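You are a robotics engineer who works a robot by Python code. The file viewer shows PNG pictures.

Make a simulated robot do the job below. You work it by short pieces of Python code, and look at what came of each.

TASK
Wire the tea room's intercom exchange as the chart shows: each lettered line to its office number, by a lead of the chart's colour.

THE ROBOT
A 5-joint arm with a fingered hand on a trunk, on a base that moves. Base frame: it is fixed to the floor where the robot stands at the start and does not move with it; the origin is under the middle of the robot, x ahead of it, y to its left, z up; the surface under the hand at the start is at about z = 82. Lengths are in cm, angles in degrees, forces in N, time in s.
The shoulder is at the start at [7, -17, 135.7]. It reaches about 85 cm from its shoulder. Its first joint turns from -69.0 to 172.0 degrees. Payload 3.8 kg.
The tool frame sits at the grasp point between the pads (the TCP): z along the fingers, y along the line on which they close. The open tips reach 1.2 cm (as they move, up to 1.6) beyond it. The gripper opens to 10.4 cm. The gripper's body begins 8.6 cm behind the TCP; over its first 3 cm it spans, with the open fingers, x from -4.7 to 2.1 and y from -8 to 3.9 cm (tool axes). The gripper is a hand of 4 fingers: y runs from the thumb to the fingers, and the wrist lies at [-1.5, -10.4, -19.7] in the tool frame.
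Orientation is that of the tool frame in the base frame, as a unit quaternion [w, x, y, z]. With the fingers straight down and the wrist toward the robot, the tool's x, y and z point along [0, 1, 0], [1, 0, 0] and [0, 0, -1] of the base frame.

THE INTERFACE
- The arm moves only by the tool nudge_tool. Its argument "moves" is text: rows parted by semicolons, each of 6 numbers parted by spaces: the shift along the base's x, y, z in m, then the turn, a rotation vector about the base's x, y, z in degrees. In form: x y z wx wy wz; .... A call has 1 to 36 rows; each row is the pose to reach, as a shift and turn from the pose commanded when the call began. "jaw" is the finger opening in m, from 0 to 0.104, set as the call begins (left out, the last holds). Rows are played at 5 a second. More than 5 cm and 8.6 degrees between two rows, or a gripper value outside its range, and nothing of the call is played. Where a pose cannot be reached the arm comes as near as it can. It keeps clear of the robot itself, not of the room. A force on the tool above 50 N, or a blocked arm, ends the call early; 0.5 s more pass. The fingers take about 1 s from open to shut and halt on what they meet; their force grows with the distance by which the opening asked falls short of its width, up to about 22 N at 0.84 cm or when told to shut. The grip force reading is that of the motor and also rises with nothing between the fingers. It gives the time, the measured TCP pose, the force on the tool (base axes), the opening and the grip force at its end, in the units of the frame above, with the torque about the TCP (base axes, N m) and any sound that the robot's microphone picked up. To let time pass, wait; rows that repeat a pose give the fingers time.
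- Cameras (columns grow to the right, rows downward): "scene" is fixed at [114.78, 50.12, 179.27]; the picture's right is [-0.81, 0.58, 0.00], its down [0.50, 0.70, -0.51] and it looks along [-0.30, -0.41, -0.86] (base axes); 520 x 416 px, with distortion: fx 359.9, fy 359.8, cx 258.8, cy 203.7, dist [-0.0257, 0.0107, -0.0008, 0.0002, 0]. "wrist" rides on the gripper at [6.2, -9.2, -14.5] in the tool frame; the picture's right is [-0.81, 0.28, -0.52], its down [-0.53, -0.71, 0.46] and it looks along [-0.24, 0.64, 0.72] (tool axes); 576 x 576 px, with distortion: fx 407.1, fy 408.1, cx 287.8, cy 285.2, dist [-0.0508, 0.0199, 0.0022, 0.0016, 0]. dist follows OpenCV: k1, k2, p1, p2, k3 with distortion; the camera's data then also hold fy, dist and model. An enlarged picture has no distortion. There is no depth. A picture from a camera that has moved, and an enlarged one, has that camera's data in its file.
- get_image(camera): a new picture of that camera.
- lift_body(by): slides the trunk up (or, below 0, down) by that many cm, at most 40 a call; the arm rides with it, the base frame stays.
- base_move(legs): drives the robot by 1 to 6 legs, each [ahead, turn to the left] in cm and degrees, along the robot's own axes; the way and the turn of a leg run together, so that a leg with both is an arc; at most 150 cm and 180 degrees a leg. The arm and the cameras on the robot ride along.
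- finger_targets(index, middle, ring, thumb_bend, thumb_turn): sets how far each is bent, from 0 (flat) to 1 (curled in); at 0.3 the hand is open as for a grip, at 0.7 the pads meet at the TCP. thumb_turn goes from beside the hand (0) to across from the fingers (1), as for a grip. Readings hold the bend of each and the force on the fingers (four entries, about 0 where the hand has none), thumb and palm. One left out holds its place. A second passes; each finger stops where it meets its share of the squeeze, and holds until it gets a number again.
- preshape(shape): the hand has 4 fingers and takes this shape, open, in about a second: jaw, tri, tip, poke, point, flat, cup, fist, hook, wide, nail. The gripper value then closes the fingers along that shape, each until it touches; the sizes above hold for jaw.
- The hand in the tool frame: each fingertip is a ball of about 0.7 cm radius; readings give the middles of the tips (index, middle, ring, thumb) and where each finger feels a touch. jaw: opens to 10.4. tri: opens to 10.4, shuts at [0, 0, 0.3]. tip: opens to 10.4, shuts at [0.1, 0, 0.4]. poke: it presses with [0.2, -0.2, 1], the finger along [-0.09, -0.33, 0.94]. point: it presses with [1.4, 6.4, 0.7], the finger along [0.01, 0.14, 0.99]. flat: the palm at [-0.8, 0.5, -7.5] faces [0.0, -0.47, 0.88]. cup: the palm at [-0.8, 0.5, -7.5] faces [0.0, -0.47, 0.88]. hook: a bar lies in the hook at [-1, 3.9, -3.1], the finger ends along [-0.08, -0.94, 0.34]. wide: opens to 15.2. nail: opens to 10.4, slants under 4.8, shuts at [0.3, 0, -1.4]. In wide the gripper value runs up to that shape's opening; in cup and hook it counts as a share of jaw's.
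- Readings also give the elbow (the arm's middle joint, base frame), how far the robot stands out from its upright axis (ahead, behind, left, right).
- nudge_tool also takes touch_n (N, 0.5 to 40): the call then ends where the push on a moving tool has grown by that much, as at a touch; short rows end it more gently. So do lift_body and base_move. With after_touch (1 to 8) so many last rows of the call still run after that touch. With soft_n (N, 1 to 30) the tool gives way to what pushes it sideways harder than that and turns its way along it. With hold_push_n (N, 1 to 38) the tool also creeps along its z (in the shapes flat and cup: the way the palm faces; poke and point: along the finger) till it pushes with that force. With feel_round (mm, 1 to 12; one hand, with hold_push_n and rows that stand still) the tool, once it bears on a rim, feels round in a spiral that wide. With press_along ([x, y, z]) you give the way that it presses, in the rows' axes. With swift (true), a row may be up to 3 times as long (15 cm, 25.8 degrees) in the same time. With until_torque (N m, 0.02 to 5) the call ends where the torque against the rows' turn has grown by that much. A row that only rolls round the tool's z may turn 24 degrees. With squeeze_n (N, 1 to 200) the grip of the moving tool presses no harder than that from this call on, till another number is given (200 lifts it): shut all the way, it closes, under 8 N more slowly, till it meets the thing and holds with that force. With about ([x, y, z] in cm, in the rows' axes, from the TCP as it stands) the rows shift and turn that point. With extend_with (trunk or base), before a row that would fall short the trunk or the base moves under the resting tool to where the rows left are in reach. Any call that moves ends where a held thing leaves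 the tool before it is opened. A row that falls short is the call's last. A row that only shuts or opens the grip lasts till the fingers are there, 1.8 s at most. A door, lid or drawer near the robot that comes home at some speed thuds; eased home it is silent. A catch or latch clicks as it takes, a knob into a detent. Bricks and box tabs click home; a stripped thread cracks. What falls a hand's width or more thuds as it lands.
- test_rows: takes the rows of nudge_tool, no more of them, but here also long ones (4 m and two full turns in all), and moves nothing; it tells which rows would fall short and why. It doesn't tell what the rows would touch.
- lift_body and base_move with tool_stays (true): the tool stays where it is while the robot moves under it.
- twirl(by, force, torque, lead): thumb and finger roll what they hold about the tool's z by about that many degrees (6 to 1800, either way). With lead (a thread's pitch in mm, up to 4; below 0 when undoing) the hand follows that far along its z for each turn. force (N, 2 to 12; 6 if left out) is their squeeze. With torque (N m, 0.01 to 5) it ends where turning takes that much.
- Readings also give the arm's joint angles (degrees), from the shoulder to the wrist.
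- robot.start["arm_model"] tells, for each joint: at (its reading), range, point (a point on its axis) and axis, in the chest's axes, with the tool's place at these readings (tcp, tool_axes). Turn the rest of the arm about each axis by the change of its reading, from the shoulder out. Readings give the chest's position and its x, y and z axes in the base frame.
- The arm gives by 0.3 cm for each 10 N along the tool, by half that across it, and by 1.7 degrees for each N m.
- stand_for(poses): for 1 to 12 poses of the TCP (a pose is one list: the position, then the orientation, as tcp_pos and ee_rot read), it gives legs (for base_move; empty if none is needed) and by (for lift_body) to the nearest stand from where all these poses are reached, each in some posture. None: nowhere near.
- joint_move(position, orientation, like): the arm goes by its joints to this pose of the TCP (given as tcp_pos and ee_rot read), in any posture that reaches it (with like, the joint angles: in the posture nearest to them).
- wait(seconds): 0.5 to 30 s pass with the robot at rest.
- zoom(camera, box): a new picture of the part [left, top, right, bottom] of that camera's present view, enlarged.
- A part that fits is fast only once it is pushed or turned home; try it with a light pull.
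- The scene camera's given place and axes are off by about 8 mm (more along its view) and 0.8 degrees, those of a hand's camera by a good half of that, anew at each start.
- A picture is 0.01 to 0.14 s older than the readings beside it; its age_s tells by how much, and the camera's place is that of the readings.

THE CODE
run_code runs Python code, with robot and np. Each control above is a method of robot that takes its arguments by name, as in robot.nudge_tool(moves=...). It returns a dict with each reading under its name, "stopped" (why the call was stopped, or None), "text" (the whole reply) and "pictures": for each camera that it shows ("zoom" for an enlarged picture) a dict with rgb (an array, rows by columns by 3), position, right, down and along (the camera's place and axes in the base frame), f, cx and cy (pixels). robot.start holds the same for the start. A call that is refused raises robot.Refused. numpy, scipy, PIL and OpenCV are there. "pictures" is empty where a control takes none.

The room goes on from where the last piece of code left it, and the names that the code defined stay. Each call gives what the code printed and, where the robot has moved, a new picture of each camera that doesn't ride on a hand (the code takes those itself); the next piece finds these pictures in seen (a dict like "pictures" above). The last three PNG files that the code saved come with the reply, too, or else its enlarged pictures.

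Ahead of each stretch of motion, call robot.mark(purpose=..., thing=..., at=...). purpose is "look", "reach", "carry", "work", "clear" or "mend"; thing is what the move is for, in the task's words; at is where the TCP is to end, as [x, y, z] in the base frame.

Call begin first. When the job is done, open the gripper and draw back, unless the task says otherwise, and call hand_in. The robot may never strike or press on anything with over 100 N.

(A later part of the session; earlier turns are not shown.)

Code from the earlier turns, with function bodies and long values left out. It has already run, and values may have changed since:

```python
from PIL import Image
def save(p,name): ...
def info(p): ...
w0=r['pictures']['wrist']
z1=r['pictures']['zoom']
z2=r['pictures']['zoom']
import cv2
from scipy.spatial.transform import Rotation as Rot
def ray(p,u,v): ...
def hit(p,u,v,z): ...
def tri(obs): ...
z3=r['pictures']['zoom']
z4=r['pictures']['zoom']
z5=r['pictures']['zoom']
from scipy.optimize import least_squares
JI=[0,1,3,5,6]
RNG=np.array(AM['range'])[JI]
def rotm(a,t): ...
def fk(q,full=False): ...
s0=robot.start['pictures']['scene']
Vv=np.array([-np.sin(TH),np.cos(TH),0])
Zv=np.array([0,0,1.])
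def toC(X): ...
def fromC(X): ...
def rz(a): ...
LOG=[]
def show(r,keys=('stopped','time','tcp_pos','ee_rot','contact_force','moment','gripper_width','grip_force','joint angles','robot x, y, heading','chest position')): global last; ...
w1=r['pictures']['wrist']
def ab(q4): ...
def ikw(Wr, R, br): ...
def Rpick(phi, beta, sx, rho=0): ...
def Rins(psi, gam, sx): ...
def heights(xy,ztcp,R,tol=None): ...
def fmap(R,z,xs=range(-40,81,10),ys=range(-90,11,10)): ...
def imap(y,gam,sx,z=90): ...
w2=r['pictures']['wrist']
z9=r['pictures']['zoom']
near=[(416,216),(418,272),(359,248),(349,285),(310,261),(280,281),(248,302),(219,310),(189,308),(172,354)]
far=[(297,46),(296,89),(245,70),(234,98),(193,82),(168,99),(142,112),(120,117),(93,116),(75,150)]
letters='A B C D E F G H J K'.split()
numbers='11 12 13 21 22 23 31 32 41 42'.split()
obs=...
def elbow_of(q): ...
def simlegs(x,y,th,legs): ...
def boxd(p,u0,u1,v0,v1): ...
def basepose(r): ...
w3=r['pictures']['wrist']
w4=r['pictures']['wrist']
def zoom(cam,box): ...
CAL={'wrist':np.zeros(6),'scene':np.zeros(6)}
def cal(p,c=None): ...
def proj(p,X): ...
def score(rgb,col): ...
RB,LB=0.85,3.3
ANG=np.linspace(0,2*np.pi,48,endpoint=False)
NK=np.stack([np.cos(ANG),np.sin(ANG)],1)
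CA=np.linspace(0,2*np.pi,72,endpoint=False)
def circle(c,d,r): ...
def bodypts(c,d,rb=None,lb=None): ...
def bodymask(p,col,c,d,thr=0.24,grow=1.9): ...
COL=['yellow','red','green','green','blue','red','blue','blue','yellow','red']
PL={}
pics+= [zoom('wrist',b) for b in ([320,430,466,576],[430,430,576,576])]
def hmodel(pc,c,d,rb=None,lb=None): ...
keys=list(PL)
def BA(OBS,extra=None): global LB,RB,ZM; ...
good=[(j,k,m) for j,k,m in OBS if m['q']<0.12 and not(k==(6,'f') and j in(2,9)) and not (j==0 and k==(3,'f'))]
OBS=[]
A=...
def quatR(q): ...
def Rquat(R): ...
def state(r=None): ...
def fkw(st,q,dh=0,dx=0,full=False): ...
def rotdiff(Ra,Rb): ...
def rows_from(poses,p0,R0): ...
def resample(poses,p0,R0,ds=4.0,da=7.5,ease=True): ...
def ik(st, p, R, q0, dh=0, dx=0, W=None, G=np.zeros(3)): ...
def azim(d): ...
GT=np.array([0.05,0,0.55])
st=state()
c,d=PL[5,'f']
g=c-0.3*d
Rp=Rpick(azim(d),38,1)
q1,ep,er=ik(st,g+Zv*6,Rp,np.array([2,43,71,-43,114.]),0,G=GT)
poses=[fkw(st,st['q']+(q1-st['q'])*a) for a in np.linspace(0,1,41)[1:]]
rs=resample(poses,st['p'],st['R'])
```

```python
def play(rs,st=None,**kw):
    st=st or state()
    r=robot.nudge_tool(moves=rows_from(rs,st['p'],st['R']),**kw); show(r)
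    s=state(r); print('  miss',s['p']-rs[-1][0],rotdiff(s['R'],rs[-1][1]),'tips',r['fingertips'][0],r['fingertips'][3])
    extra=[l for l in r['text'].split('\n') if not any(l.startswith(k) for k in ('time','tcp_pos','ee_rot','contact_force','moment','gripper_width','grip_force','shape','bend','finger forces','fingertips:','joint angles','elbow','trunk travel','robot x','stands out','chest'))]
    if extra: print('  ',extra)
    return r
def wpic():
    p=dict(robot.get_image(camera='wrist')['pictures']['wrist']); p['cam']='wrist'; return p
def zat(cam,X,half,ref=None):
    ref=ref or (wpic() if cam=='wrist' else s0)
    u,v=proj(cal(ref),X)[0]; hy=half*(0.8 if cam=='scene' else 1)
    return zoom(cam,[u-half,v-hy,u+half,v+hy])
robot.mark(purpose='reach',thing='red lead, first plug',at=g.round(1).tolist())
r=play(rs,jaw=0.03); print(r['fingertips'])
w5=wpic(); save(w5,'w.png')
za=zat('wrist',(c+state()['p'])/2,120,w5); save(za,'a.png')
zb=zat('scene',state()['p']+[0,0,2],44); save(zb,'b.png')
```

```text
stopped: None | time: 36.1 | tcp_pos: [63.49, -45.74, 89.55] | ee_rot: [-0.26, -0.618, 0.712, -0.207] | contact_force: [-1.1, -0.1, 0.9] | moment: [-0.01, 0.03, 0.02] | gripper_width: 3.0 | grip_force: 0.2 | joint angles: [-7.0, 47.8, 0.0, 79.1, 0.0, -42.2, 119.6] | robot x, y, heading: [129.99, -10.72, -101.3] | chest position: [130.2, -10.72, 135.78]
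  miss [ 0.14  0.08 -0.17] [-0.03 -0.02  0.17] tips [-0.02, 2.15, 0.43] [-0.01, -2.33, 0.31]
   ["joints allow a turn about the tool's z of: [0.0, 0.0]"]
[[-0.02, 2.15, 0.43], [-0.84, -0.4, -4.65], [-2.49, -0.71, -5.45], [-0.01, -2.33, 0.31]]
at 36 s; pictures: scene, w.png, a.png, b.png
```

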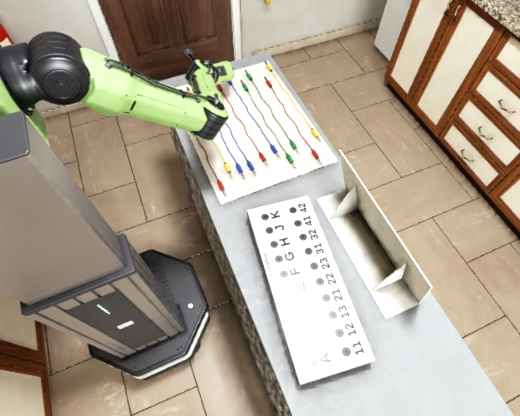

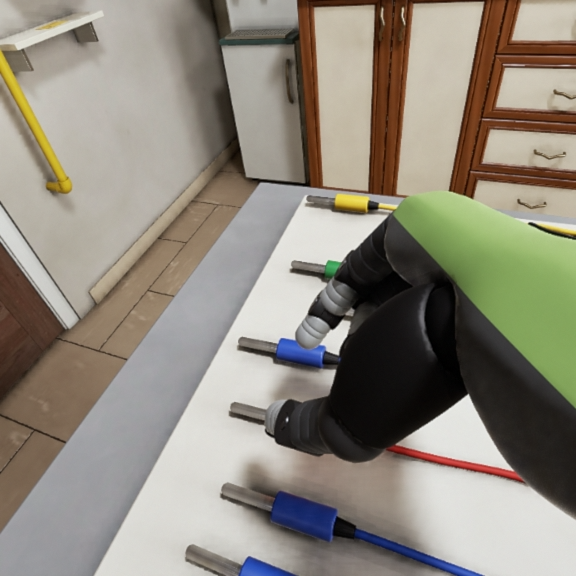

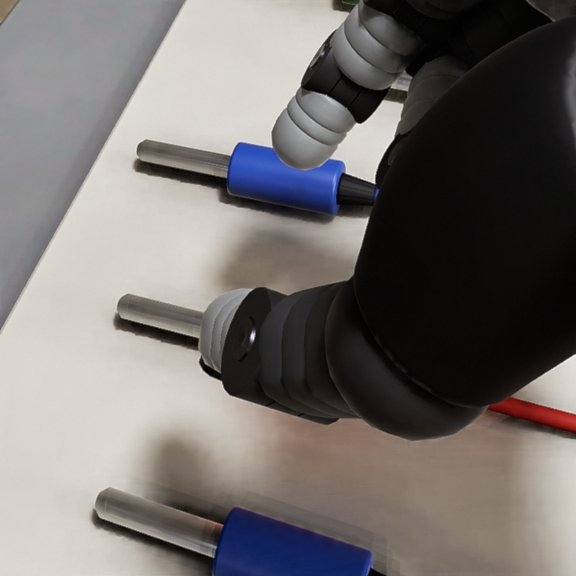

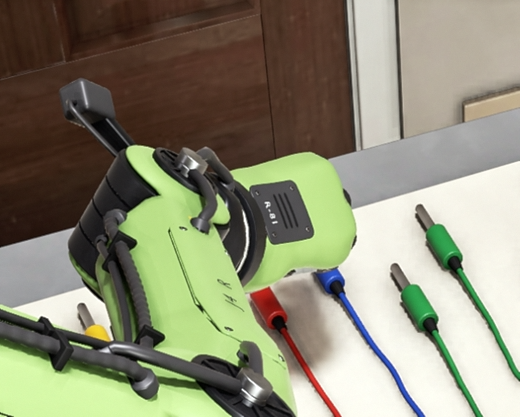

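```python
def sphere_outline(pc,c,r):
    d=c-pc['position']; L=np.linalg.norm(d); d=d/L
    return proj(pc,circle(c-d*r*r/L,d,r*np.sqrt(1-r*r/L/L)))
def poly(im,uv,col,closed=True):
    cv2.polylines(im,[np.round(np.array(uv)*16).astype(np.int32)],closed,col,1,cv2.LINE_AA,4)
def hull(uv): return cv2.convexHull(np.array(uv,np.float32))[:,0]
LP,RP=2.7,0.28
def draw_plug(im,pc,c,d,col=(0,255,255)):
    poly(im,hull(proj(pc,bodypts(c,d))),col)
    tipc=c+d*(LB/2+LP-RP)
    poly(im,hull(np.vstack([proj(pc,circle(c+d*LB/2,d,RP)),sphere_outline(pc,tipc,RP)])),(255,0,255))
def tipsW(r): s=state(r); return s['p']+np.array(r['fingertips'])@s['R'].T
def overlay(p,plugs=(),r=None):
    im=np.ascontiguousarray(p['rgb']).copy(); pc=cal(p)
    for c_,d_ in plugs:
        if (c_-pc['position'])@pc['along']>3: draw_plug(im,pc,c_,d_)
    if r is not None:
        for t in tipsW(r)[[0,3]]: poly(im,sphere_outline(pc,t,0.7),(0,255,0))
    return im
def saveim(im,n): Image.fromarray(im).save(n)
r5=last
zc=zoom('wrist',[170,430,316,576]); zd=zoom('wrist',[255,285,351,381]); ze=zoom('wrist',[225,370,321,466]); zf=zoom('wrist',[240,430,386,576])
saveim(overlay(za,PL.values(),r5),'a.png'); saveim(overlay(zd,PL.values(),r5),'b.png'); saveim(overlay(ze,PL.values(),r5),'c.png')
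```

```text
at 36 s; pictures: a.png, b.png, c.png
```

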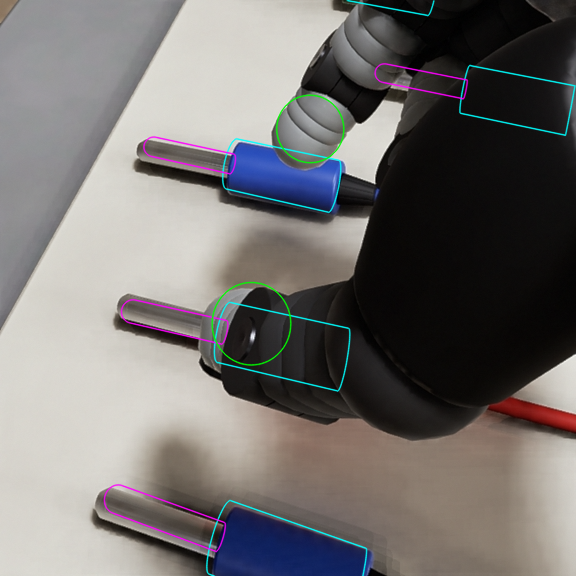

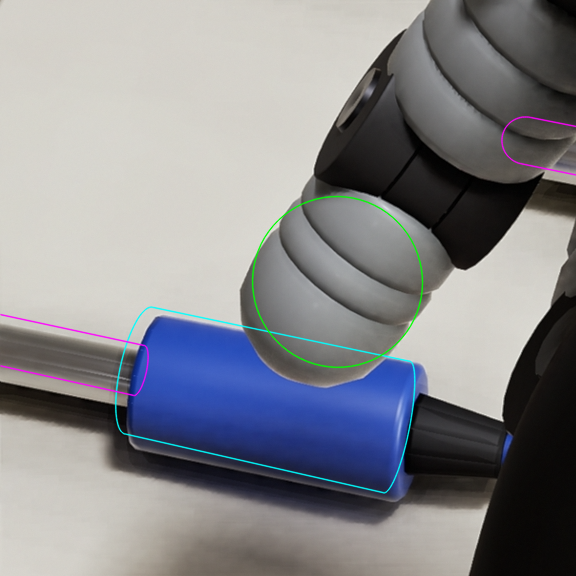

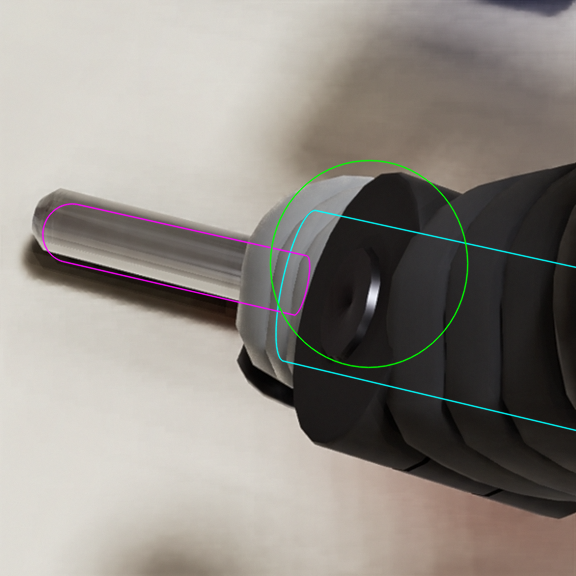

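```python
LP,RP=2.85,0.31
def addobs(ps,qmax=0.1,only=None):
    for p in ps:
        pics.append(p); j=len(pics)-1
        for k,(c,d) in PL.items():
            if only and k not in only: continue
            if (c-p['position'])@p['along']<5: continue
            m=bodymask(p,COL[k[0]],c,d)
            if m and not m['edge']:
                r_=m['h']-hmodel(cal(p),c,d); s=np.linalg.lstsq(A,r_,rcond=None)[0]
                m['q']=np.std(r_-A@s)/m['rad']; m['s']=s/m['rad']*RB
                ok=m['q']<qmax and np.abs(m['s']).max()<0.5
                print(j,k,m['s'],round(m['q'],2),ok)
                if ok: OBS.append((j,k,m))
zg=zoom('wrist',[300,155,396,251])
addobs([w5,zf,zd,zg])
TIPOBS=[(zd,tipsW(r5)[0],(322,303)),(ze,tipsW(r5)[3],(341,280))]
def extra(cw,cs,zm):
    out=[]
    for p,X,uv in TIPOBS:
        pc=cal(p,cw); out.append((proj(pc,X)[0]-uv)/p['f']*np.linalg.norm(X-pc['position'])/0.025)
    return np.concatenate(out)
BA(OBS,extra); print(extra(CAL['wrist'],0,0)*0.025)
for k in [(4,'f'),(5,'f'),(6,'f')]:
    c,d=PL[k]; print(k,toC(c),azim(toC(d)))
saveim(overlay(za,PL.values(),r5),'a.png')
```

```text
11 (0, 'f') [0.19 0.06 0.06] 0.06 True
11 (2, 'f') [-0.98 -0.23 -0.73] 0.45 False
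11 (4, 'f') [0.1  0.06 0.  ] 0.04 True
11 (6, 'f') [ 0.14  0.13 -0.01] 0.05 True
12 (6, 'f') [ 0.16  0.14 -0.  ] 0.04 True
13 (4, 'f') [ 0.14  0.07 -0.  ] 0.03 True
14 (0, 'f') [0.25 0.08 0.06] 0.03 True
wrist [-0.49 -0.3  -0.42  0.04 -0.56 -0.24] scene [ 0.87  1.03  1.4   0.4  -0.04 -0.25] r,l,z 0.7102694130568996 2.97656962532241 83.22476681082583 cost 229.55490102508196 sd [0.04 0.05 0.05 0.06 0.06 0.02 0.25 0.2  0.27 0.1  0.11 0.06 0.01 0.01 0.07]
[ 0.2  -0.1   0.28 -0.03]
(4, 'f') [ 67.21 -33.02  83.22] -87.69023382184662
(5, 'f') [ 71.94 -31.31  83.22] -85.37943130455487
(6, 'f') [ 76.33 -29.64  83.22] -88.31228354401796
at 36 s; pictures: a.png
```

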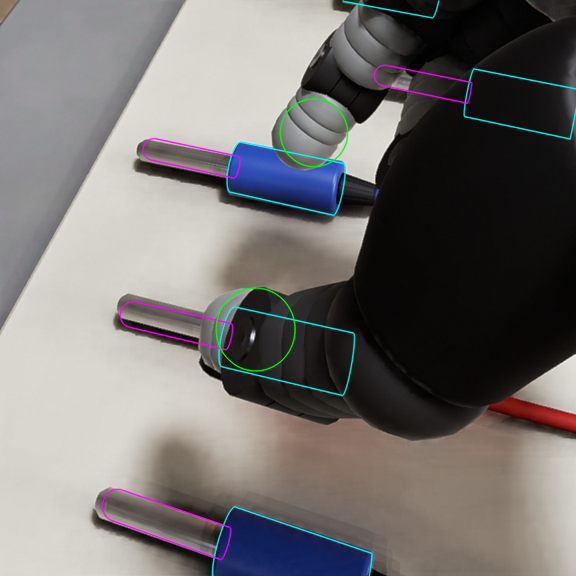

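```python
GT=np.array([0.05,-0.09,0.37]); BETA=38
def pickpose(st,c,d,up=0,dh=0,dx=0,q0=None,back=0.25,beta=None,rho=None):
    Rp=Rpick(azim(d),beta or BETA,1)
    lat=Rp[:,1]
    Rp=rotm(np.cross(lat,Zv),np.radians(1.2 if rho is None else rho))@Rp   # index side a little up
    W=np.stack([np.cross(Zv,lat)/1.5,Zv/2.5,lat/1.0])*0.1
    q,ep,er=ik(st,c-back*d+Zv*up,Rp,st['q'] if q0 is None else q0,dh,dx,W,GT)
    return q,ep,np.array([er@np.cross(Zv,lat),er[2],er@lat])
st=state(); c,d=PL[5,'f']
qs=[]
for up in (4,2.5,1.0,0):
    q,ep,er=pickpose(st,c,d,up); qs.append(q); p,R=fkw(st,q); print(up,q,ep,er,(p+np.array(last['fingertips'])@R.T)[:,2])
rs=resample([fkw(st,q) for q in qs[:3]],st['p'],st['R'],ds=1.8)
r=play(rs)
w6=wpic(); za=zat('wrist',c,85,w6); saveim(overlay(za,[PL[5,'f'],PL[4,'f']],r),'a.png'); save(w6,'w.png')
print(tipsW(r))
```

```text
4 [ -3.99  44.98  72.97 -38.21 115.47] [-0.  0.  0.] [ 0.23  0.27 -0.05] [87.17 90.63 90.24 87.2 ]
2.5 [ -2.62  43.44  69.21 -35.03 113.6 ] [-0.  0.  0.] [ 0.75  0.94 -0.14] [85.65 89.14 88.76 85.72]
1.0 [ -1.09  41.94  65.14 -31.71 111.67] [-0.  0.  0.] [ 1.2   1.6  -0.22] [84.13 87.65 87.27 84.24]
0 [  0.04  40.95  62.23 -29.39 110.35] [-0.  0.  0.] [ 1.47  2.03 -0.25] [83.12 86.65 86.27 83.25]
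stopped: None | time: 37.3 | tcp_pos: [63.0, -46.2, 84.36] | ee_rot: [-0.243, -0.628, 0.708, -0.216] | contact_force: [-0.3, 0.3, -0.2] | moment: [-0.01, 0.0, 0.03] | gripper_width: 3.0 | grip_force: 0.0 | joint angles: [-0.9, 42.0, 0.0, 65.4, 0.0, -32.3, 111.6] | robot x, y, heading: [129.99, -10.72, -101.3] | chest position: [130.2, -10.74, 135.78]
  miss [-0.19 -0.25 -0.13] [-0.12 -0.02 -0.27] tips [-0.02, 2.15, 0.43] [-0.01, -2.33, 0.31]
   ["joints allow a turn about the tool's z of: [0.0, 0.0]"]
[[ 60.84 -46.19  84.01]
 [ 63.81 -42.75  87.51]
 [ 64.34 -41.01  87.13]
 [ 65.29 -46.66  84.11]]
at 37 s; pictures: scene, a.png, w.png
```

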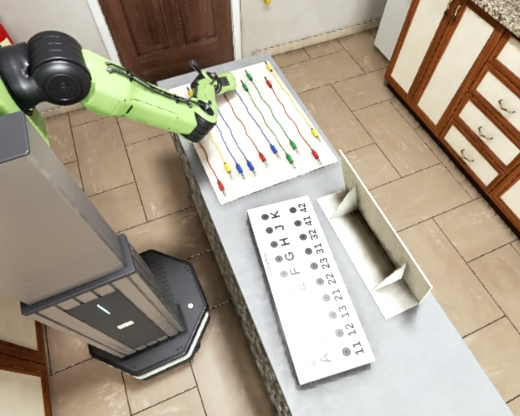

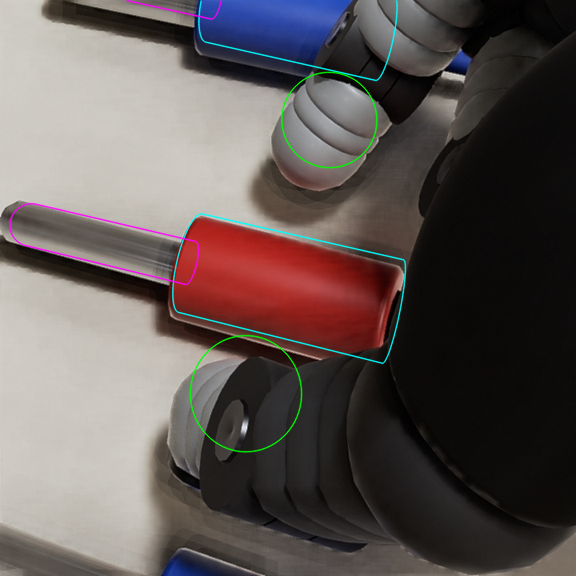

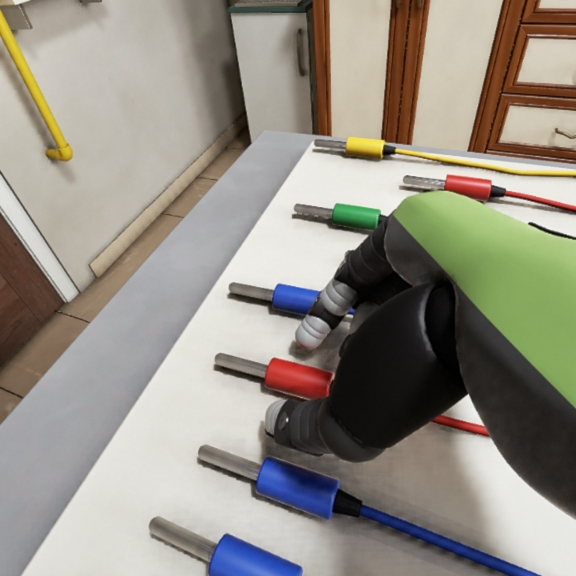

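```python
for i in range(3):
    rr=robot.get_image(camera='wrist'); print(rr['text'][:400] if i==0 else '', list(rr.keys()) if i==0 else '', rr['pictures']['wrist']['position'],rr['pictures']['wrist']['along']*100)
def camM(p):
    M=np.stack([p['right'],p['down'],p['along']],1); U,_,Vt=np.linalg.svd(M); return U@Vt
for p,rd in [(w0,robot.start),(w1,LOG[0]),(w2,LOG[1]),(w3,LOG[2]),(w4,LOG[3]),(w5,LOG[4]),(w6,LOG[5])]:
    s=state(rd); print(s['R'].T@(p['position']-s['p']), np.degrees(Rot.from_matrix(s['R'].T@camM(p)).as_rotvec()))
```

```text
taken ['stopped', 'text', 'taken', 'pictures'] [ 72.83 -43.4   99.62] [-66.84 -17.26 -72.35]
  [ 72.83 -43.4   99.62] [-66.84 -17.26 -72.35]
  [ 72.83 -43.4   99.62] [-66.84 -17.26 -72.35]
[  6.13  -9.11 -14.49] [-33.48  48.18 142.58]
[  6.33  -9.28 -14.44] [-33.28  48.18 142.47]
[  6.34  -9.27 -14.43] [-33.33  48.17 142.52]
[  6.29  -9.26 -14.42] [-33.41  48.51 142.49]
[  6.42  -9.07 -14.37] [-33.39  48.32 142.59]
[  6.36  -9.17 -14.47] [-33.52  48.1  142.57]
[  6.26  -9.44 -14.46] [-33.62  48.03 142.36]
at 37 s; pictures: none, as the robot has not moved
```

```python
def playq(qs,st=None,ds=4.0,da=7.5,ease=True,hold=0,**kw):
    # rows as differences of the model's own poses, from the joints as they read now
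    st=st or state(); p0,R0=fkw(st,st['q'])
    rs=resample([fkw(st,q) for q in qs],p0,R0,ds,da,ease); rs+= [rs[-1]]*hold
    r=robot.nudge_tool(moves=rows_from(rs,p0,R0),**kw); rep(r,len(rs)); s=state(r)
    print('   miss',s['p']-rs[-1][0],rotdiff(s['R'],rs[-1][1]))
    return r
def rep(r,n=None):
    global last
    last=r; LOG.append({k:v for k,v in r.items() if k!='pictures'})
    b=basepose(r)
    print(f"[{n}] t={r['time']} stop={r['stopped']} tcpC={toC(r['tcp_pos'])} F={r['contact_force']} M={r['moment']} w={r['gripper_width']} g={r['grip_force']} q={np.array(r['joint angles'])[JI]} base={np.round(b,1)}")
    extra=[l for l in r['text'].split('\n') if not any(l.startswith(k) for k in ('time','tcp_pos','ee_rot','contact_force','moment','gripper_width','grip_force','shape','bend','fingertips:','joint angles','elbow','trunk travel','robot x','stands out','chest','joints allow'))]
    if extra: print('  ',extra)
def linq(st,dp,n=4,G=GT,W=None,q0=None):
    # joints for a straight shift of the point G, keeping the turn as well as the arm can
    q=st['q'] if q0 is None else q0; p0,R0=fkw(st,q); out=[]
    for a in np.linspace(0,1,n+1)[1:]:
        q,ep,er=ik(st,p0+R0@G+a*np.array(dp),R0,q,W=W,G=G); out.append(q)
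    return out
st=state()
r=playq(linq(st,[0,0,-1.2]),ds=0.08,ease=False,touch_n=1.5)
print(tipsW(r))
w7=wpic(); za=zat('wrist',c,85,w7); saveim(overlay(za,[PL[5,'f'],PL[4,'f']],r),'a.png')
```

```text
[15] t=39.3 stop=stopped in row 8: the force on the tool changed by as much as was asked; the commanded pose now lies on the row's line, as far along as the tool got tcpC=[ 71.65 -30.85  84.12] F=[-0.4, 0.9, 1.4] M=[0.0, -0.04, 0.02] w=3.05 g=0.0 q=[ -0.7  41.7  64.4 -31.5 111.4] base=[129.4  18.4 -88.7 135.8]
   ['finger forces: [0.0, 0.1, 0.0, 0.0, 1.3, 0.0]', 'touch: [-, -, -, [-0.49, -2.48, 1.24]]', "stopped in row 8: the force on the tool changed by as much as was asked; the commanded pose now lies on the row's line, as far along as the tool got"]
   miss [-0.09  0.13  0.64] [-0.12  0.31 -0.13]
[[ 60.87 -45.96  83.77]
 [ 63.83 -42.52  87.29]
 [ 64.35 -40.78  86.91]
 [ 65.33 -46.44  83.97]]
at 39 s; pictures: scene, a.png
```

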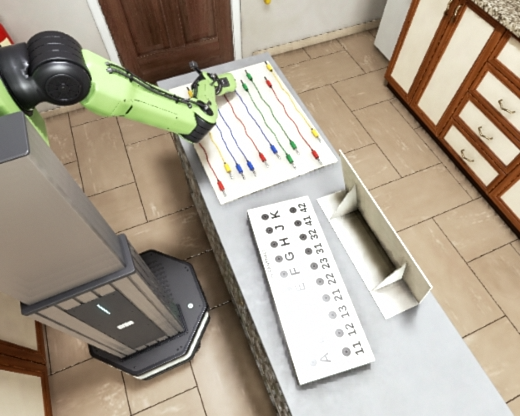

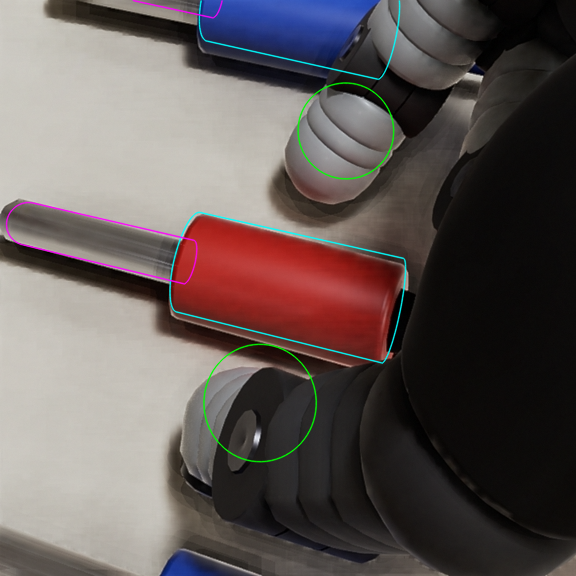

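```python
r=robot.nudge_tool(moves='0 0 0.0003 0 0 0',jaw=0.0); rep(r); print(r['fingertips'],r['bend'])
w8=wpic(); za=zoom('wrist',[190,290,360,460]); saveim(overlay(za,[PL[5,'f']],r),'a.png')
```

```text
[None] t=41.0 stop=None tcpC=[ 71.51 -31.04  84.07] F=[0.4, -0.5, 0.2] M=[-0.01, -0.01, -0.01] w=1.23 g=10.3 q=[ -0.4  41.6  64.2 -31.5 111.1] base=[129.3  18.4 -88.7 135.8]
   ['finger forces: [8.8, 0.0, 0.1, 0.0, 9.5, 0.0]', 'touch: [[0.06, 0.82, 0.38], -, -, [-0.01, -0.7, 0.34]]']
[[0.13, 1.28, 0.28], [-0.78, -0.25, -5.36], [-2.5, -0.63, -6.1], [0.05, -1.22, 0.36]] [0.66, 0.97, 0.99, 0.66, 1.0]
at 41 s; pictures: scene, a.png
```

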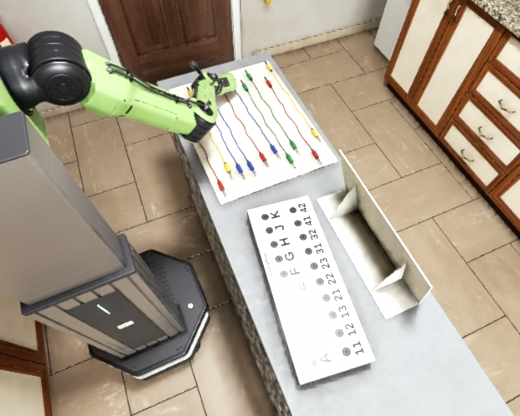

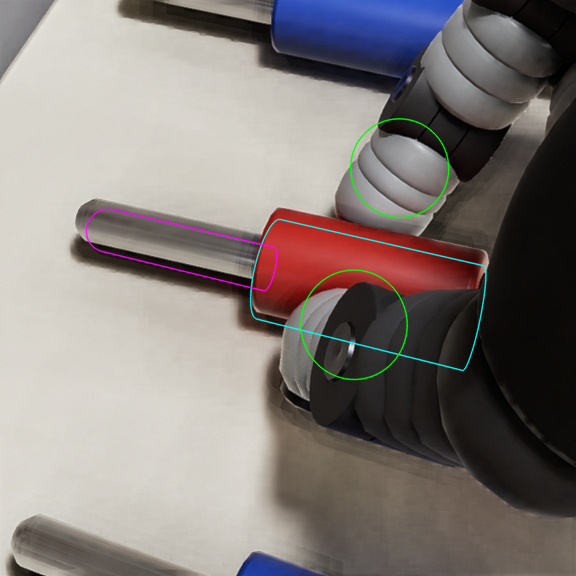

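```python
GT=np.array([0.05,0.0,0.36])
MP=np.array([6.24,-9.22,-14.46]); MR=Rot.from_rotvec(np.radians([-33.43,48.2,142.5])).as_matrix()
def toolof(p):
    R=camM(p)@MR.T; return np.array(p['position'])-R@MP,R
AT=np.array([np.cos(np.radians(38)),0,np.sin(np.radians(38))])   # pin direction in the tool frame
def ikaxis(st,p,a,q0,dh=0,dx=0,wa=0.1,wq=0.003,qpref=None,G=None,at=None):
    G=GT if G is None else G; at=AT if at is None else at; qpref=q0 if qpref is None else np.array(qpref,float)
    def f(q):
        pp,RR=fkw(st,q,dh,dx); return np.r_[(pp+RR@G-p)*3,(RR@at-a)*57.3*wa,(q-qpref)*wq]
    s=least_squares(f,np.clip(q0,RNG[:,0]+2.1,RNG[:,1]-2.1),bounds=(RNG[:,0]+2,RNG[:,1]-2))
    pp,RR=fkw(st,s.x,dh,dx); return s.x,pp+RR@G-p,np.degrees(np.arccos(np.clip(RR@at@a,-1,1)))
def desc(st,q,dh=0,dx=0):
    p,R,pts=fkw(st,q,dh,dx,True); a=toC(R@AT)
    return f"q={q.round()} tcp={toC(p).round(1)} pin={a.round(2)} y={toC(R[:,1]).round(2)} wrist={toC(pts[3]).round()} elbow={toC(pts[2]).round()} cam={toC(p+R@MP).round()}"
def pindir(az,el): return fromC([np.cos(np.radians(az))*np.cos(np.radians(el)),np.sin(np.radians(az))*np.cos(np.radians(el)),np.sin(np.radians(el))])
st=state(); q=st['q']; qs=[]
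for P,el in [((71.6,-31,87),0),((71.6,-30,95),5),((72,-29,105),12),((73,-29,115),20),((74.5,-30,124),25),((76,-32,131),30)]:
    q,ep,ea=ikaxis(st,fromC(P),pindir(-87,el),q,wa=0.03,wq=0.03); qs.append(q); print(desc(st,q),ep,round(ea,1))
```

```text
q=[ -5.  45.  72. -34. 114.] tcp=[ 71.6 -30.7  87.2] pin=[ 0.13 -0.99  0.  ] y=[-0.99 -0.13  0.04] wrist=[ 81. -16. 101.] elbow=[ 88.   9. 112.] cam=[ 81. -25. 102.] [-0. -0. -0.] 4.7
q=[-15.  58.  89. -45. 122.] tcp=[ 71.6 -29.8  95.2] pin=[ 0.18 -0.98 -0.03] y=[-0.97 -0.19  0.15] wrist=[ 82. -15. 109.] elbow=[ 84.  12. 118.] cam=[ 82. -24. 109.] [-0.01 -0.01 -0.01] 10.3
q=[-19.  71. 107. -71. 132.] tcp=[ 72.1 -28.8 105.2] pin=[ 0.03 -1.   -0.07] y=[-0.95 -0.05  0.31] wrist=[ 86. -16. 117.] elbow=[ 80.  11. 124.] cam=[ 85. -25. 117.] [-0.01 -0.01 -0.01] 16.0
q=[-16.  79. 117. -90. 139.] tcp=[ 73.1 -28.7 115.2] pin=[-0.11 -0.99  0.07] y=[-0.9   0.13  0.4 ] wrist=[ 90. -17. 123.] elbow=[ 79.   9. 129.] cam=[ 88. -26. 125.] [-0.   -0.01 -0.  ] 18.3
q=[-10.  84. 123. -97. 144.] tcp=[ 74.7 -29.7 124.2] pin=[-0.13 -0.96  0.25] y=[-0.87  0.23  0.43] wrist=[ 92. -17. 129.] elbow=[ 79.   8. 132.] cam=[ 90. -26. 132.] [-0.   -0.01 -0.  ] 14.5
q=[ -4.  88. 125. -95. 148.] tcp=[ 76.1 -31.7 131.1] pin=[-0.06 -0.91  0.41] y=[-0.88  0.24  0.42] wrist=[ 93. -17. 133.] elbow=[ 79.   7. 134.] cam=[ 92. -25. 138.] [ 0. -0. -0.] 8.5
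at 41 s; pictures: none, as the robot has not moved
```

```python
from scipy.interpolate import PchipInterpolator
def smoothq(q0,qs,n=40):
    Q=np.array([q0]+list(qs)); s=np.r_[0,np.cumsum(np.linalg.norm(np.diff(Q,axis=0),axis=1))]
    return list(PchipInterpolator(s,Q)(np.linspace(0,s[-1],n+1)[1:]))
robot.mark(purpose='carry',thing='red lead, first plug to office 11',at=fromC([76.1,70.2,89]).round(1).tolist())
r=playq(smoothq(st['q'],[qs[0],qs[1],qs[3],qs[5]]),ds=3.0); print(r['fingertips'])
w9=wpic(); save(w9,'w.png'); za=zoom('wrist',[190,290,360,460]); save(za,'a.png')
zb=zoom('scene',[110,0,310,160]); save(zb,'b.png')
```

```text
[18] t=45.1 stop=None tcpC=[ 75.96 -31.85 131.04] F=[0.0, 0.5, -1.3] M=[-0.02, 0.04, -0.01] w=1.04 g=9.8 q=[ -4.1  88.3 124.8 -95.2 148.3] base=[129.3  18.4 -88.7 135.8]
   ['finger forces: [8.4, 0.0, 0.0, 0.0, 8.5, 0.1]', 'touch: [[0.15, 0.85, 0.41], -, -, [0.15, -0.68, 0.47]]']
   miss [-0.21 -0.13 -0.06] [-0.22 -0.15  0.05]
[[0.11, 1.21, 0.36], [-0.75, -0.18, -5.89], [-2.48, -0.41, -6.6], [0.05, -1.22, 0.36]]
at 46 s; pictures: scene, w.png, a.png, b.png
```

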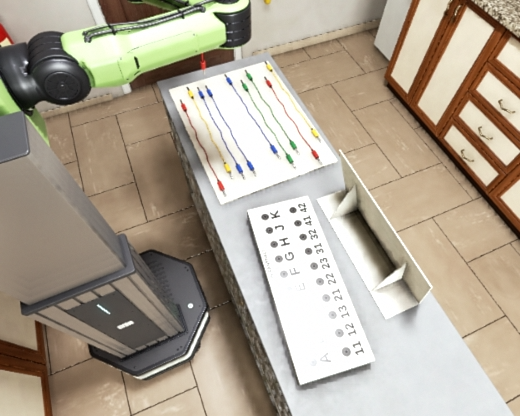

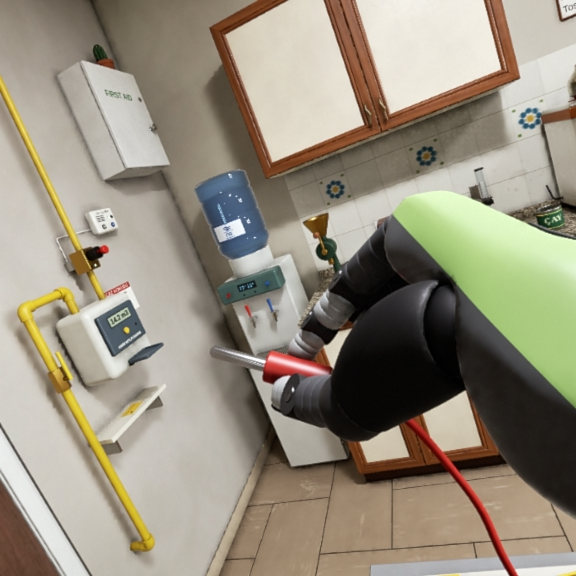

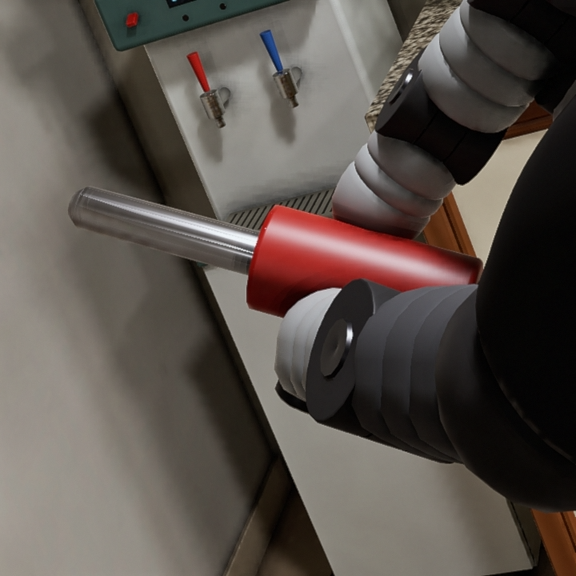

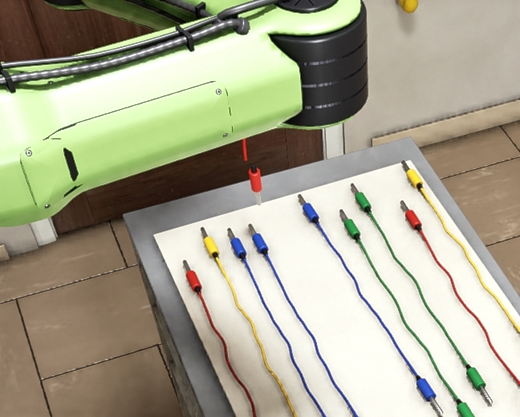

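```python
def onu(p,u,v,uu):
    o,d=ray(cal(p),u,v); o,d=toC(o),toC(d); return o+d*(uu-o[0])/d[0]
for uu in (74,76,78): print(onu(zb,255,180,uu),onu(zb,259,205,uu))
print('cable',[toC(hit(cal(w9),*k,z)) for k,z in [((515,575),120),((515,575),123)]])
for uv in [(385,42),(375,60),(432,2),(360,10)]:
    o,d=ray(cal(w1),*uv); o,d=toC(o),toC(d); print(uv,[(o+d*(z-o[2])/d[2]).round() for z in (0,30)])
Image.fromarray(w2['rgb'][0:200,330:576]).rotate(75,expand=True).resize((760,860),Image.LANCZOS).save('a.png')
```

```text
[ 74.   -36.87  88.29] [ 74.   -36.6   84.04]
[ 76.   -28.31  95.13] [ 76.   -28.06  91.21]
[ 78.   -19.75 101.97] [ 78.   -19.52  98.38]
cable [array([ 77.87, -25.7 , 120.  ]), array([ 80.21, -25.69, 123.  ])]
(385, 42) [array([286., 337.,   0.]), array([222., 255.,  30.])]
(375, 60) [array([257., 295.,   0.]), array([199., 224.,  30.])]
(432, 2) [array([461., 532.,   0.]), array([351., 400.,  30.])]
(360, 10) [array([270., 374.,   0.]), array([209., 282.,  30.])]
at 46 s; pictures: a.png
```

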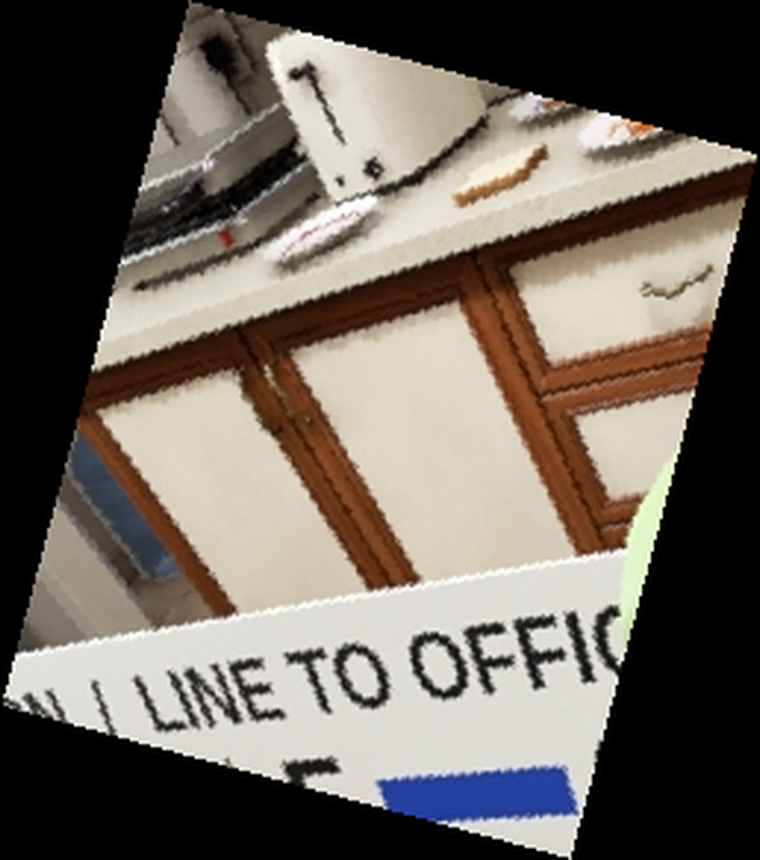

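```python
def raillegs(u,v,th=-90,tol=1.5):
    u0,v0,t0,_=basepose(last); L=-(v-v0)
    # one arc if it lands near enough, else two
    s=least_squares(lambda x:(simlegs(u0,v0,t0,[x])[-1]-[u,v,th])*[1,3,1],[L,0]); e=simlegs(u0,v0,t0,[s.x])[-1]-[u,v,th]
    if abs(e[0])<tol and abs(e[2])<1.5 or abs(L)<25:
        if abs(L)<25: return [[round(L,1),0]]
        return [[round(float(s.x[0]),1),round(float(s.x[1]),1) if abs(s.x[1])>0.5 else 0]]
    s=least_squares(lambda x:simlegs(u0,v0,t0,[[x[0],x[1]],[x[0],x[2]]])[-1]-[u,v,th],[L/2,0,0]).x
    return [[round(float(s[0]),1),round(float(s[1]),1)],[round(float(s[0]),1),round(float(s[2]),1)]]
legs=raillegs(135,80); print(legs)
P=simlegs(*basepose(last)[:3],legs); print(P[::10])
```

```text
[[-31.0, -12.5], [-31.0, 11.2]]
[[ 129.32   19.15  -88.99]
 [ 129.39   26.9   -92.12]
 [ 129.89   34.64  -95.24]
 [ 130.81   42.33  -98.37]
 [ 132.14   49.96 -100.9 ]
 [ 133.42   57.61  -98.1 ]
 [ 134.32   65.3   -95.3 ]
 [ 134.85   73.04  -92.5 ]]
at 46 s; pictures: none, as the robot has not moved
```

```python
zs_panel=[zoom('scene',b) for b in ([240,190,327,260],[255,250,342,320],[285,310,372,380])]
r=robot.base_move(legs=legs); rep(r)
zb=zoom('scene',[150,120,400,320]); save(zb,'b.png')
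w10=wpic(); save(w10,'w.png')
```

```text
[None] t=52.8 stop=None tcpC=[ 80.64  30.46 130.86] F=[-0.4, -0.2, -0.5] M=[-0.02, -0.03, -0.01] w=1.1 g=10.0 q=[ -4.2  88.4 124.9 -95.2 148.4] base=[134.8  79.5 -89.8 135.9]
   ['finger forces: [8.4, 0.0, 0.0, 0.1, 8.5, 0.0]', 'touch: [[0.08, 0.82, 0.41], -, -, [0.09, -0.69, 0.34]]']
at 53 s; pictures: scene, b.png, w.png
```

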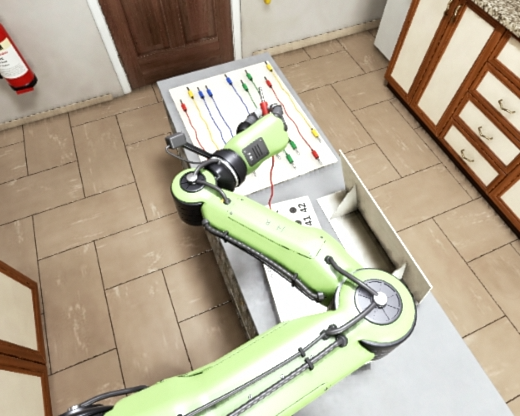

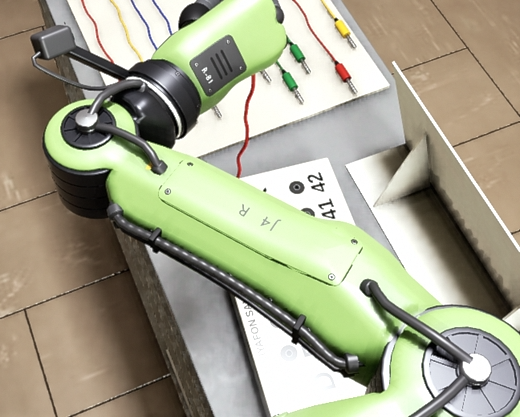

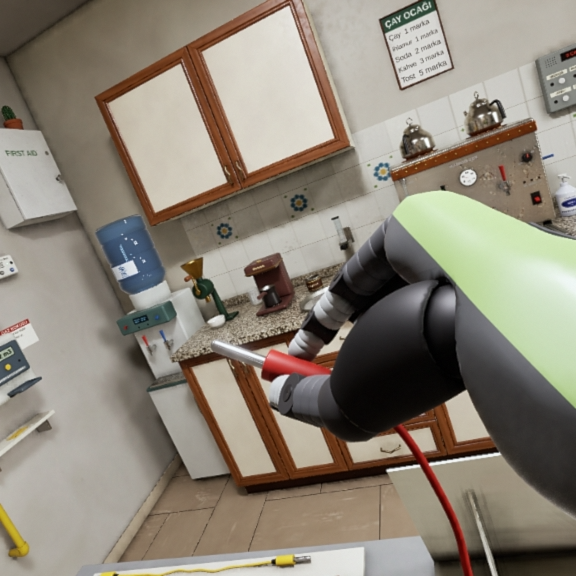

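```python
PAN=np.array([0,0,0,4.57,8.6,87.0])  # u,v of office 11, angle, pitch, row gap, z
def sock(name,P=None):
    P=PAN if P is None else P
    row,i=(1,letters.index(name)) if name in letters else (0,numbers.index(name))
    a=np.radians(P[2]); e1=np.array([-np.sin(a),-np.cos(a),0]); e2=np.array([np.cos(a),-np.sin(a),0])
    return fromC(np.array([P[0],P[1],P[5]])+e1*i*P[3]+e2*row*P[4])
SOBS=[(k,)+o for k,o in obs.items()]
def fitpan(z=None):
    global PAN
    def f(P):
        out=[[(P[5]-(z or 87))/(0.01 if z else 1.0)]]
        for k,p,u,v in SOBS:
            pc=cal(p); X=sock(k,P); out.append((proj(pc,X)[0]-[u,v])/p['f']*np.linalg.norm(X-pc['position'])/0.05)
        return np.concatenate(out)
    s=least_squares(f,[76,70,7.4,4.57,8.6,87]); PAN=s.x; print(PAN,np.abs(s.fun).max()*0.05)
fitpan(87.0)
st=state(); q=st['q']; qs=[]
S=toC(sock('11'))
for P,az,el,wa in [((78.5,31,124),-88,20,0.03),((77.5,40,119),-95,-5,0.03),((77,52,112),-105,-38,0.03),((76.5,63,103.5),-115,-70,0.03),((S[0],S[1],S[2]+9),-90,-90,0.3)]:
    q,ep,ea=ikaxis(st,fromC(P),pindir(az,el),q,wa=wa,wq=0.01 if wa<0.1 else 0.001); qs.append(q); print(desc(st,q),ep,round(ea,1))
q,ep,ea=ikaxis(st,fromC(S)+Zv*1.8,-Zv,q,wa=0.3,wq=0.001);print(desc(st,q),ep,round(ea,1))
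path=smoothq(st['q'],qs)
for qq in path[::4]: print('   ',desc(st,qq))
p0,R0=fkw(st,st['q']); print(robot.test_rows(moves=rows_from(resample([fkw(st,q) for q in path],p0,R0),p0,R0))['text'])
```

```text
[75.55 70.23  7.17  4.47  8.44 87.  ] 0.054748468109453885
q=[-15.  90. 121. -93. 152.] tcp=[ 78.6  31.3 124.1] pin=[-0.1  -0.95  0.28] y=[-0.87  0.22  0.44] wrist=[ 96.  45. 128.] elbow=[ 84.  70. 135.] cam=[ 94.  36. 132.] [ 0. -0.  0.] 8.3
q=[ -29.   93.  126. -113.  140.] tcp=[ 77.7  40.2 119.2] pin=[-0.27 -0.96 -0.1 ] y=[-0.69  0.13  0.71] wrist=[ 98.  48. 123.] elbow=[ 84.  69. 136.] cam=[ 95.  39. 124.] [-0.   -0.01 -0.  ] 11.0
q=[ -44.   91.  128. -113.   43.] tcp=[ 77.3  51.8 112. ] pin=[-0.42  0.29 -0.86] y=[-0.42 -0.9  -0.1 ] wrist=[ 99.  53. 117.] elbow=[ 84.  70. 134.] cam=[ 95.  54. 109.] [-0.03 -0.06 -0.06] 66.9
q=[ -64.   88.  125. -113.   77.] tcp=[ 76.8  62.8 103.6] pin=[-0.31  0.16 -0.94] y=[-0.58 -0.81  0.05] wrist=[ 98.  61. 110.] elbow=[ 84.  72. 133.] cam=[ 95.  61. 102.] [-0.01 -0.01 -0.03] 29.1
q=[ -64.   75.  117. -101.   87.] tcp=[75.8 70.  96. ] pin=[-0.15  0.04 -0.99] y=[-0.76 -0.65  0.09] wrist=[ 95.  65. 106.] elbow=[ 85.  79. 129.] cam=[93. 64. 97.] [ 0.06 -0.08 -0.18] 8.7
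q=[-48.  59. 104. -92.  74.] tcp=[75.7 70.  89.1] pin=[ 0. -0. -1.] y=[-0.86 -0.52 -0.  ] wrist=[ 92.  63. 102.] elbow=[ 89.  83. 122.] cam=[91. 62. 93.] [-0.  0.  0.] 0.0
    q=[ -9.  89. 123. -93. 151.] tcp=[ 79.6  30.5 128. ] pin=[-0.09 -0.93  0.36] y=[-0.87  0.25  0.42] wrist=[ 97.  44. 131.] elbow=[ 84.  70. 135.] cam=[ 95.  36. 135.]
    q=[ -23.   92.  123. -101.  149.] tcp=[ 78.1  35.  120.9] pin=[-0.16 -0.98  0.12] y=[-0.81  0.2   0.56] wrist=[ 97.  46. 125.] elbow=[ 84.  69. 136.] cam=[ 95.  37. 128.]
    q=[ -30.   93.  126. -113.  137.] tcp=[ 77.8  40.6 118.5] pin=[-0.27 -0.95 -0.15] y=[-0.69  0.08  0.72] wrist=[ 98.  48. 123.] elbow=[ 84.  69. 136.] cam=[ 95.  39. 123.]
    q=[ -34.   93.  127. -113.  118.] tcp=[ 77.9  42.9 115.8] pin=[-0.26 -0.83 -0.49] y=[-0.63 -0.24  0.74] wrist=[ 99.  49. 121.] elbow=[ 84.  69. 136.] cam=[ 96.  41. 118.]
    q=[ -36.   93.  127. -113.   91.] tcp=[ 77.8  45.6 114.3] pin=[-0.29 -0.52 -0.8 ] y=[-0.55 -0.59  0.59] wrist=[ 99.  50. 120.] elbow=[ 84.  69. 135.] cam=[ 96.  44. 114.]
    q=[ -38.   92.  128. -113.   66.] tcp=[ 77.5  48.  113.8] pin=[-0.36 -0.13 -0.93] y=[-0.47 -0.83  0.29] wrist=[ 99.  51. 120.] elbow=[ 84.  69. 135.] cam=[ 96.  48. 111.]
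    q=[ -41.   92.  128. -113.   48.] tcp=[ 77.3  50.2 113.2] pin=[-0.41  0.18 -0.89] y=[-0.43 -0.9   0.01] wrist=[ 99.  52. 118.] elbow=[ 84.  70. 135.] cam=[ 95.  52. 110.]
    q=[ -46.   91.  128. -113.   45.] tcp=[ 77.3  52.9 111. ] pin=[-0.41  0.31 -0.86] y=[-0.43 -0.9  -0.12] wrist=[ 99.  54. 116.] elbow=[ 84.  70. 134.] cam=[ 95.  55. 108.]
    q=[ -60.   89.  127. -113.   65.] tcp=[ 77.1  59.6 105.6] pin=[-0.34  0.25 -0.91] y=[-0.51 -0.86 -0.05] wrist=[ 99.  59. 112.] elbow=[ 84.  71. 133.] cam=[ 95.  60. 103.]
    q=[ -64.   85.  124. -111.   80.] tcp=[ 76.4  64.1 102.2] pin=[-0.28  0.12 -0.95] y=[-0.62 -0.78  0.09] wrist=[ 97.  62. 110.] elbow=[ 84.  74. 132.] cam=[ 94.  61. 101.]
Traceback (most recent call last):
  File "code31", line 25, in <module>
    p0,R0=fkw(st,st['q']); print(robot.test_rows(moves=rows_from(resample([fkw(st,q) for q in path],p0,R0),p0,R0))['text'])
                                 ~~~~~~~~~~~~~~~^^^^^^^^^^^^^^^^^^^^^^^^^^^^^^^^^^^^^^^^^^^^^^^^^^^^^^^^^^^^^^^^^^
Refused: the rows must be a list of 1 to 36 entries
at 53 s; pictures: none, as the robot has not moved
```

```python
qa,ep,ea=ikaxis(st,fromC(S)+Zv*7.0,-Zv,q,wa=0.3,wq=0.001);print(desc(st,qa),ep,round(ea,1))
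qm=(st['q']+qa)/2+np.array([2,2,0,0,4])
path=smoothq(st['q'],[qm,qa])
tip0=fromC([78,35,87])
for qq in path[3::4]:
    p,R=fkw(st,qq); print('   ',desc(st,qq),round(np.linalg.norm(p-tip0),1))
p0,R0=fkw(st,st['q']); rs=resample([fkw(st,q) for q in path],p0,R0,3,6); print(len(rs)); print(robot.test_rows(moves=rows_from(rs,p0,R0))['text'])
```

```text
q=[ -47.   57.  107. -113.  170.] tcp=[74.6 69.8 93.9] pin=[ 0.89  0.41 -0.21] y=[ 0.43 -0.9   0.1 ] wrist=[ 94.  62. 103.] elbow=[ 89.  84. 121.] cam=[ 69.  79. 109.] [-0.83 -0.16 -0.39] 77.6
    q=[ -8.  86. 123. -97. 152.] tcp=[ 79.   31.8 126.9] pin=[ 0.31  0.7  -0.65] y=[ 0.95 -0.17  0.26] wrist=[ 97.  45. 130.] elbow=[ 84.  70. 133.] cam=[ 68.  41. 138.] 40.0
    q=[-12.  83. 121. -99. 156.] tcp=[ 77.5  33.6 122.6] pin=[ 0.4   0.68 -0.61] y=[ 0.91 -0.26  0.31] wrist=[ 96.  45. 127.] elbow=[ 84.  70. 131.] cam=[ 67.  44. 133.] 35.6
    q=[ -16.   80.  119. -101.  159.] tcp=[ 76.2  36.  118.2] pin=[ 0.49  0.66 -0.57] y=[ 0.87 -0.34  0.35] wrist=[ 96.  45. 124.] elbow=[ 84.  71. 130.] cam=[ 66.  47. 129.] 31.3
    q=[ -20.   77.  117. -103.  161.] tcp=[ 75.1  39.  113.8] pin=[ 0.57  0.64 -0.52] y=[ 0.82 -0.43  0.37] wrist=[ 95.  46. 121.] elbow=[ 85.  72. 128.] cam=[ 65.  50. 124.] 27.3
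    q=[ -24.   74.  115. -104.  163.] tcp=[ 74.3  42.7 109.6] pin=[ 0.64  0.61 -0.47] y=[ 0.77 -0.52  0.36] wrist=[ 94.  48. 118.] elbow=[ 85.  73. 126.] cam=[ 65.  54. 120.] 24.1
    q=[ -28.   71.  114. -106.  165.] tcp=[ 73.7  46.9 105.5] pin=[ 0.7   0.58 -0.42] y=[ 0.71 -0.61  0.35] wrist=[ 94.  50. 114.] elbow=[ 86.  75. 125.] cam=[ 65.  58. 117.] 22.4
    q=[ -33.   68.  112. -108.  167.] tcp=[ 73.4  51.8 101.8] pin=[ 0.76  0.54 -0.37] y=[ 0.65 -0.69  0.31] wrist=[ 94.  52. 111.] elbow=[ 86.  77. 123.] cam=[ 66.  63. 114.] 22.9
    q=[ -37.   64.  110. -110.  168.] tcp=[73.4 57.3 98.6] pin=[ 0.81  0.5  -0.31] y=[ 0.58 -0.77  0.26] wrist=[ 94.  55. 108.] elbow=[ 87.  79. 122.] cam=[ 67.  68. 111.] 25.5
    q=[ -42.   61.  108. -111.  169.] tcp=[73.8 63.3 95.9] pin=[ 0.85  0.46 -0.26] y=[ 0.51 -0.84  0.19] wrist=[ 94.  59. 105.] elbow=[ 88.  81. 122.] cam=[ 68.  74. 110.] 30.0
    q=[ -47.   57.  107. -113.  170.] tcp=[74.6 69.8 93.9] pin=[ 0.89  0.41 -0.21] y=[ 0.43 -0.9   0.1 ] wrist=[ 94.  62. 103.] elbow=[ 89.  84. 121.] cam=[ 69.  79. 109.] 35.7
48
Traceback (most recent call last):
  File "code32", line 8, in <module>
    p0,R0=fkw(st,st['q']); rs=resample([fkw(st,q) for q in path],p0,R0,3,6); print(len(rs)); print(robot.test_rows(moves=rows_from(rs,p0,R0))['text'])
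                                                                                                   ~~~~~~~~~~~~~~~^^^^^^^^^^^^^^^^^^^^^^^^^^^
Refused: the rows must be a list of 1 to 36 entries
at 53 s; pictures: none, as the robot has not moved
```

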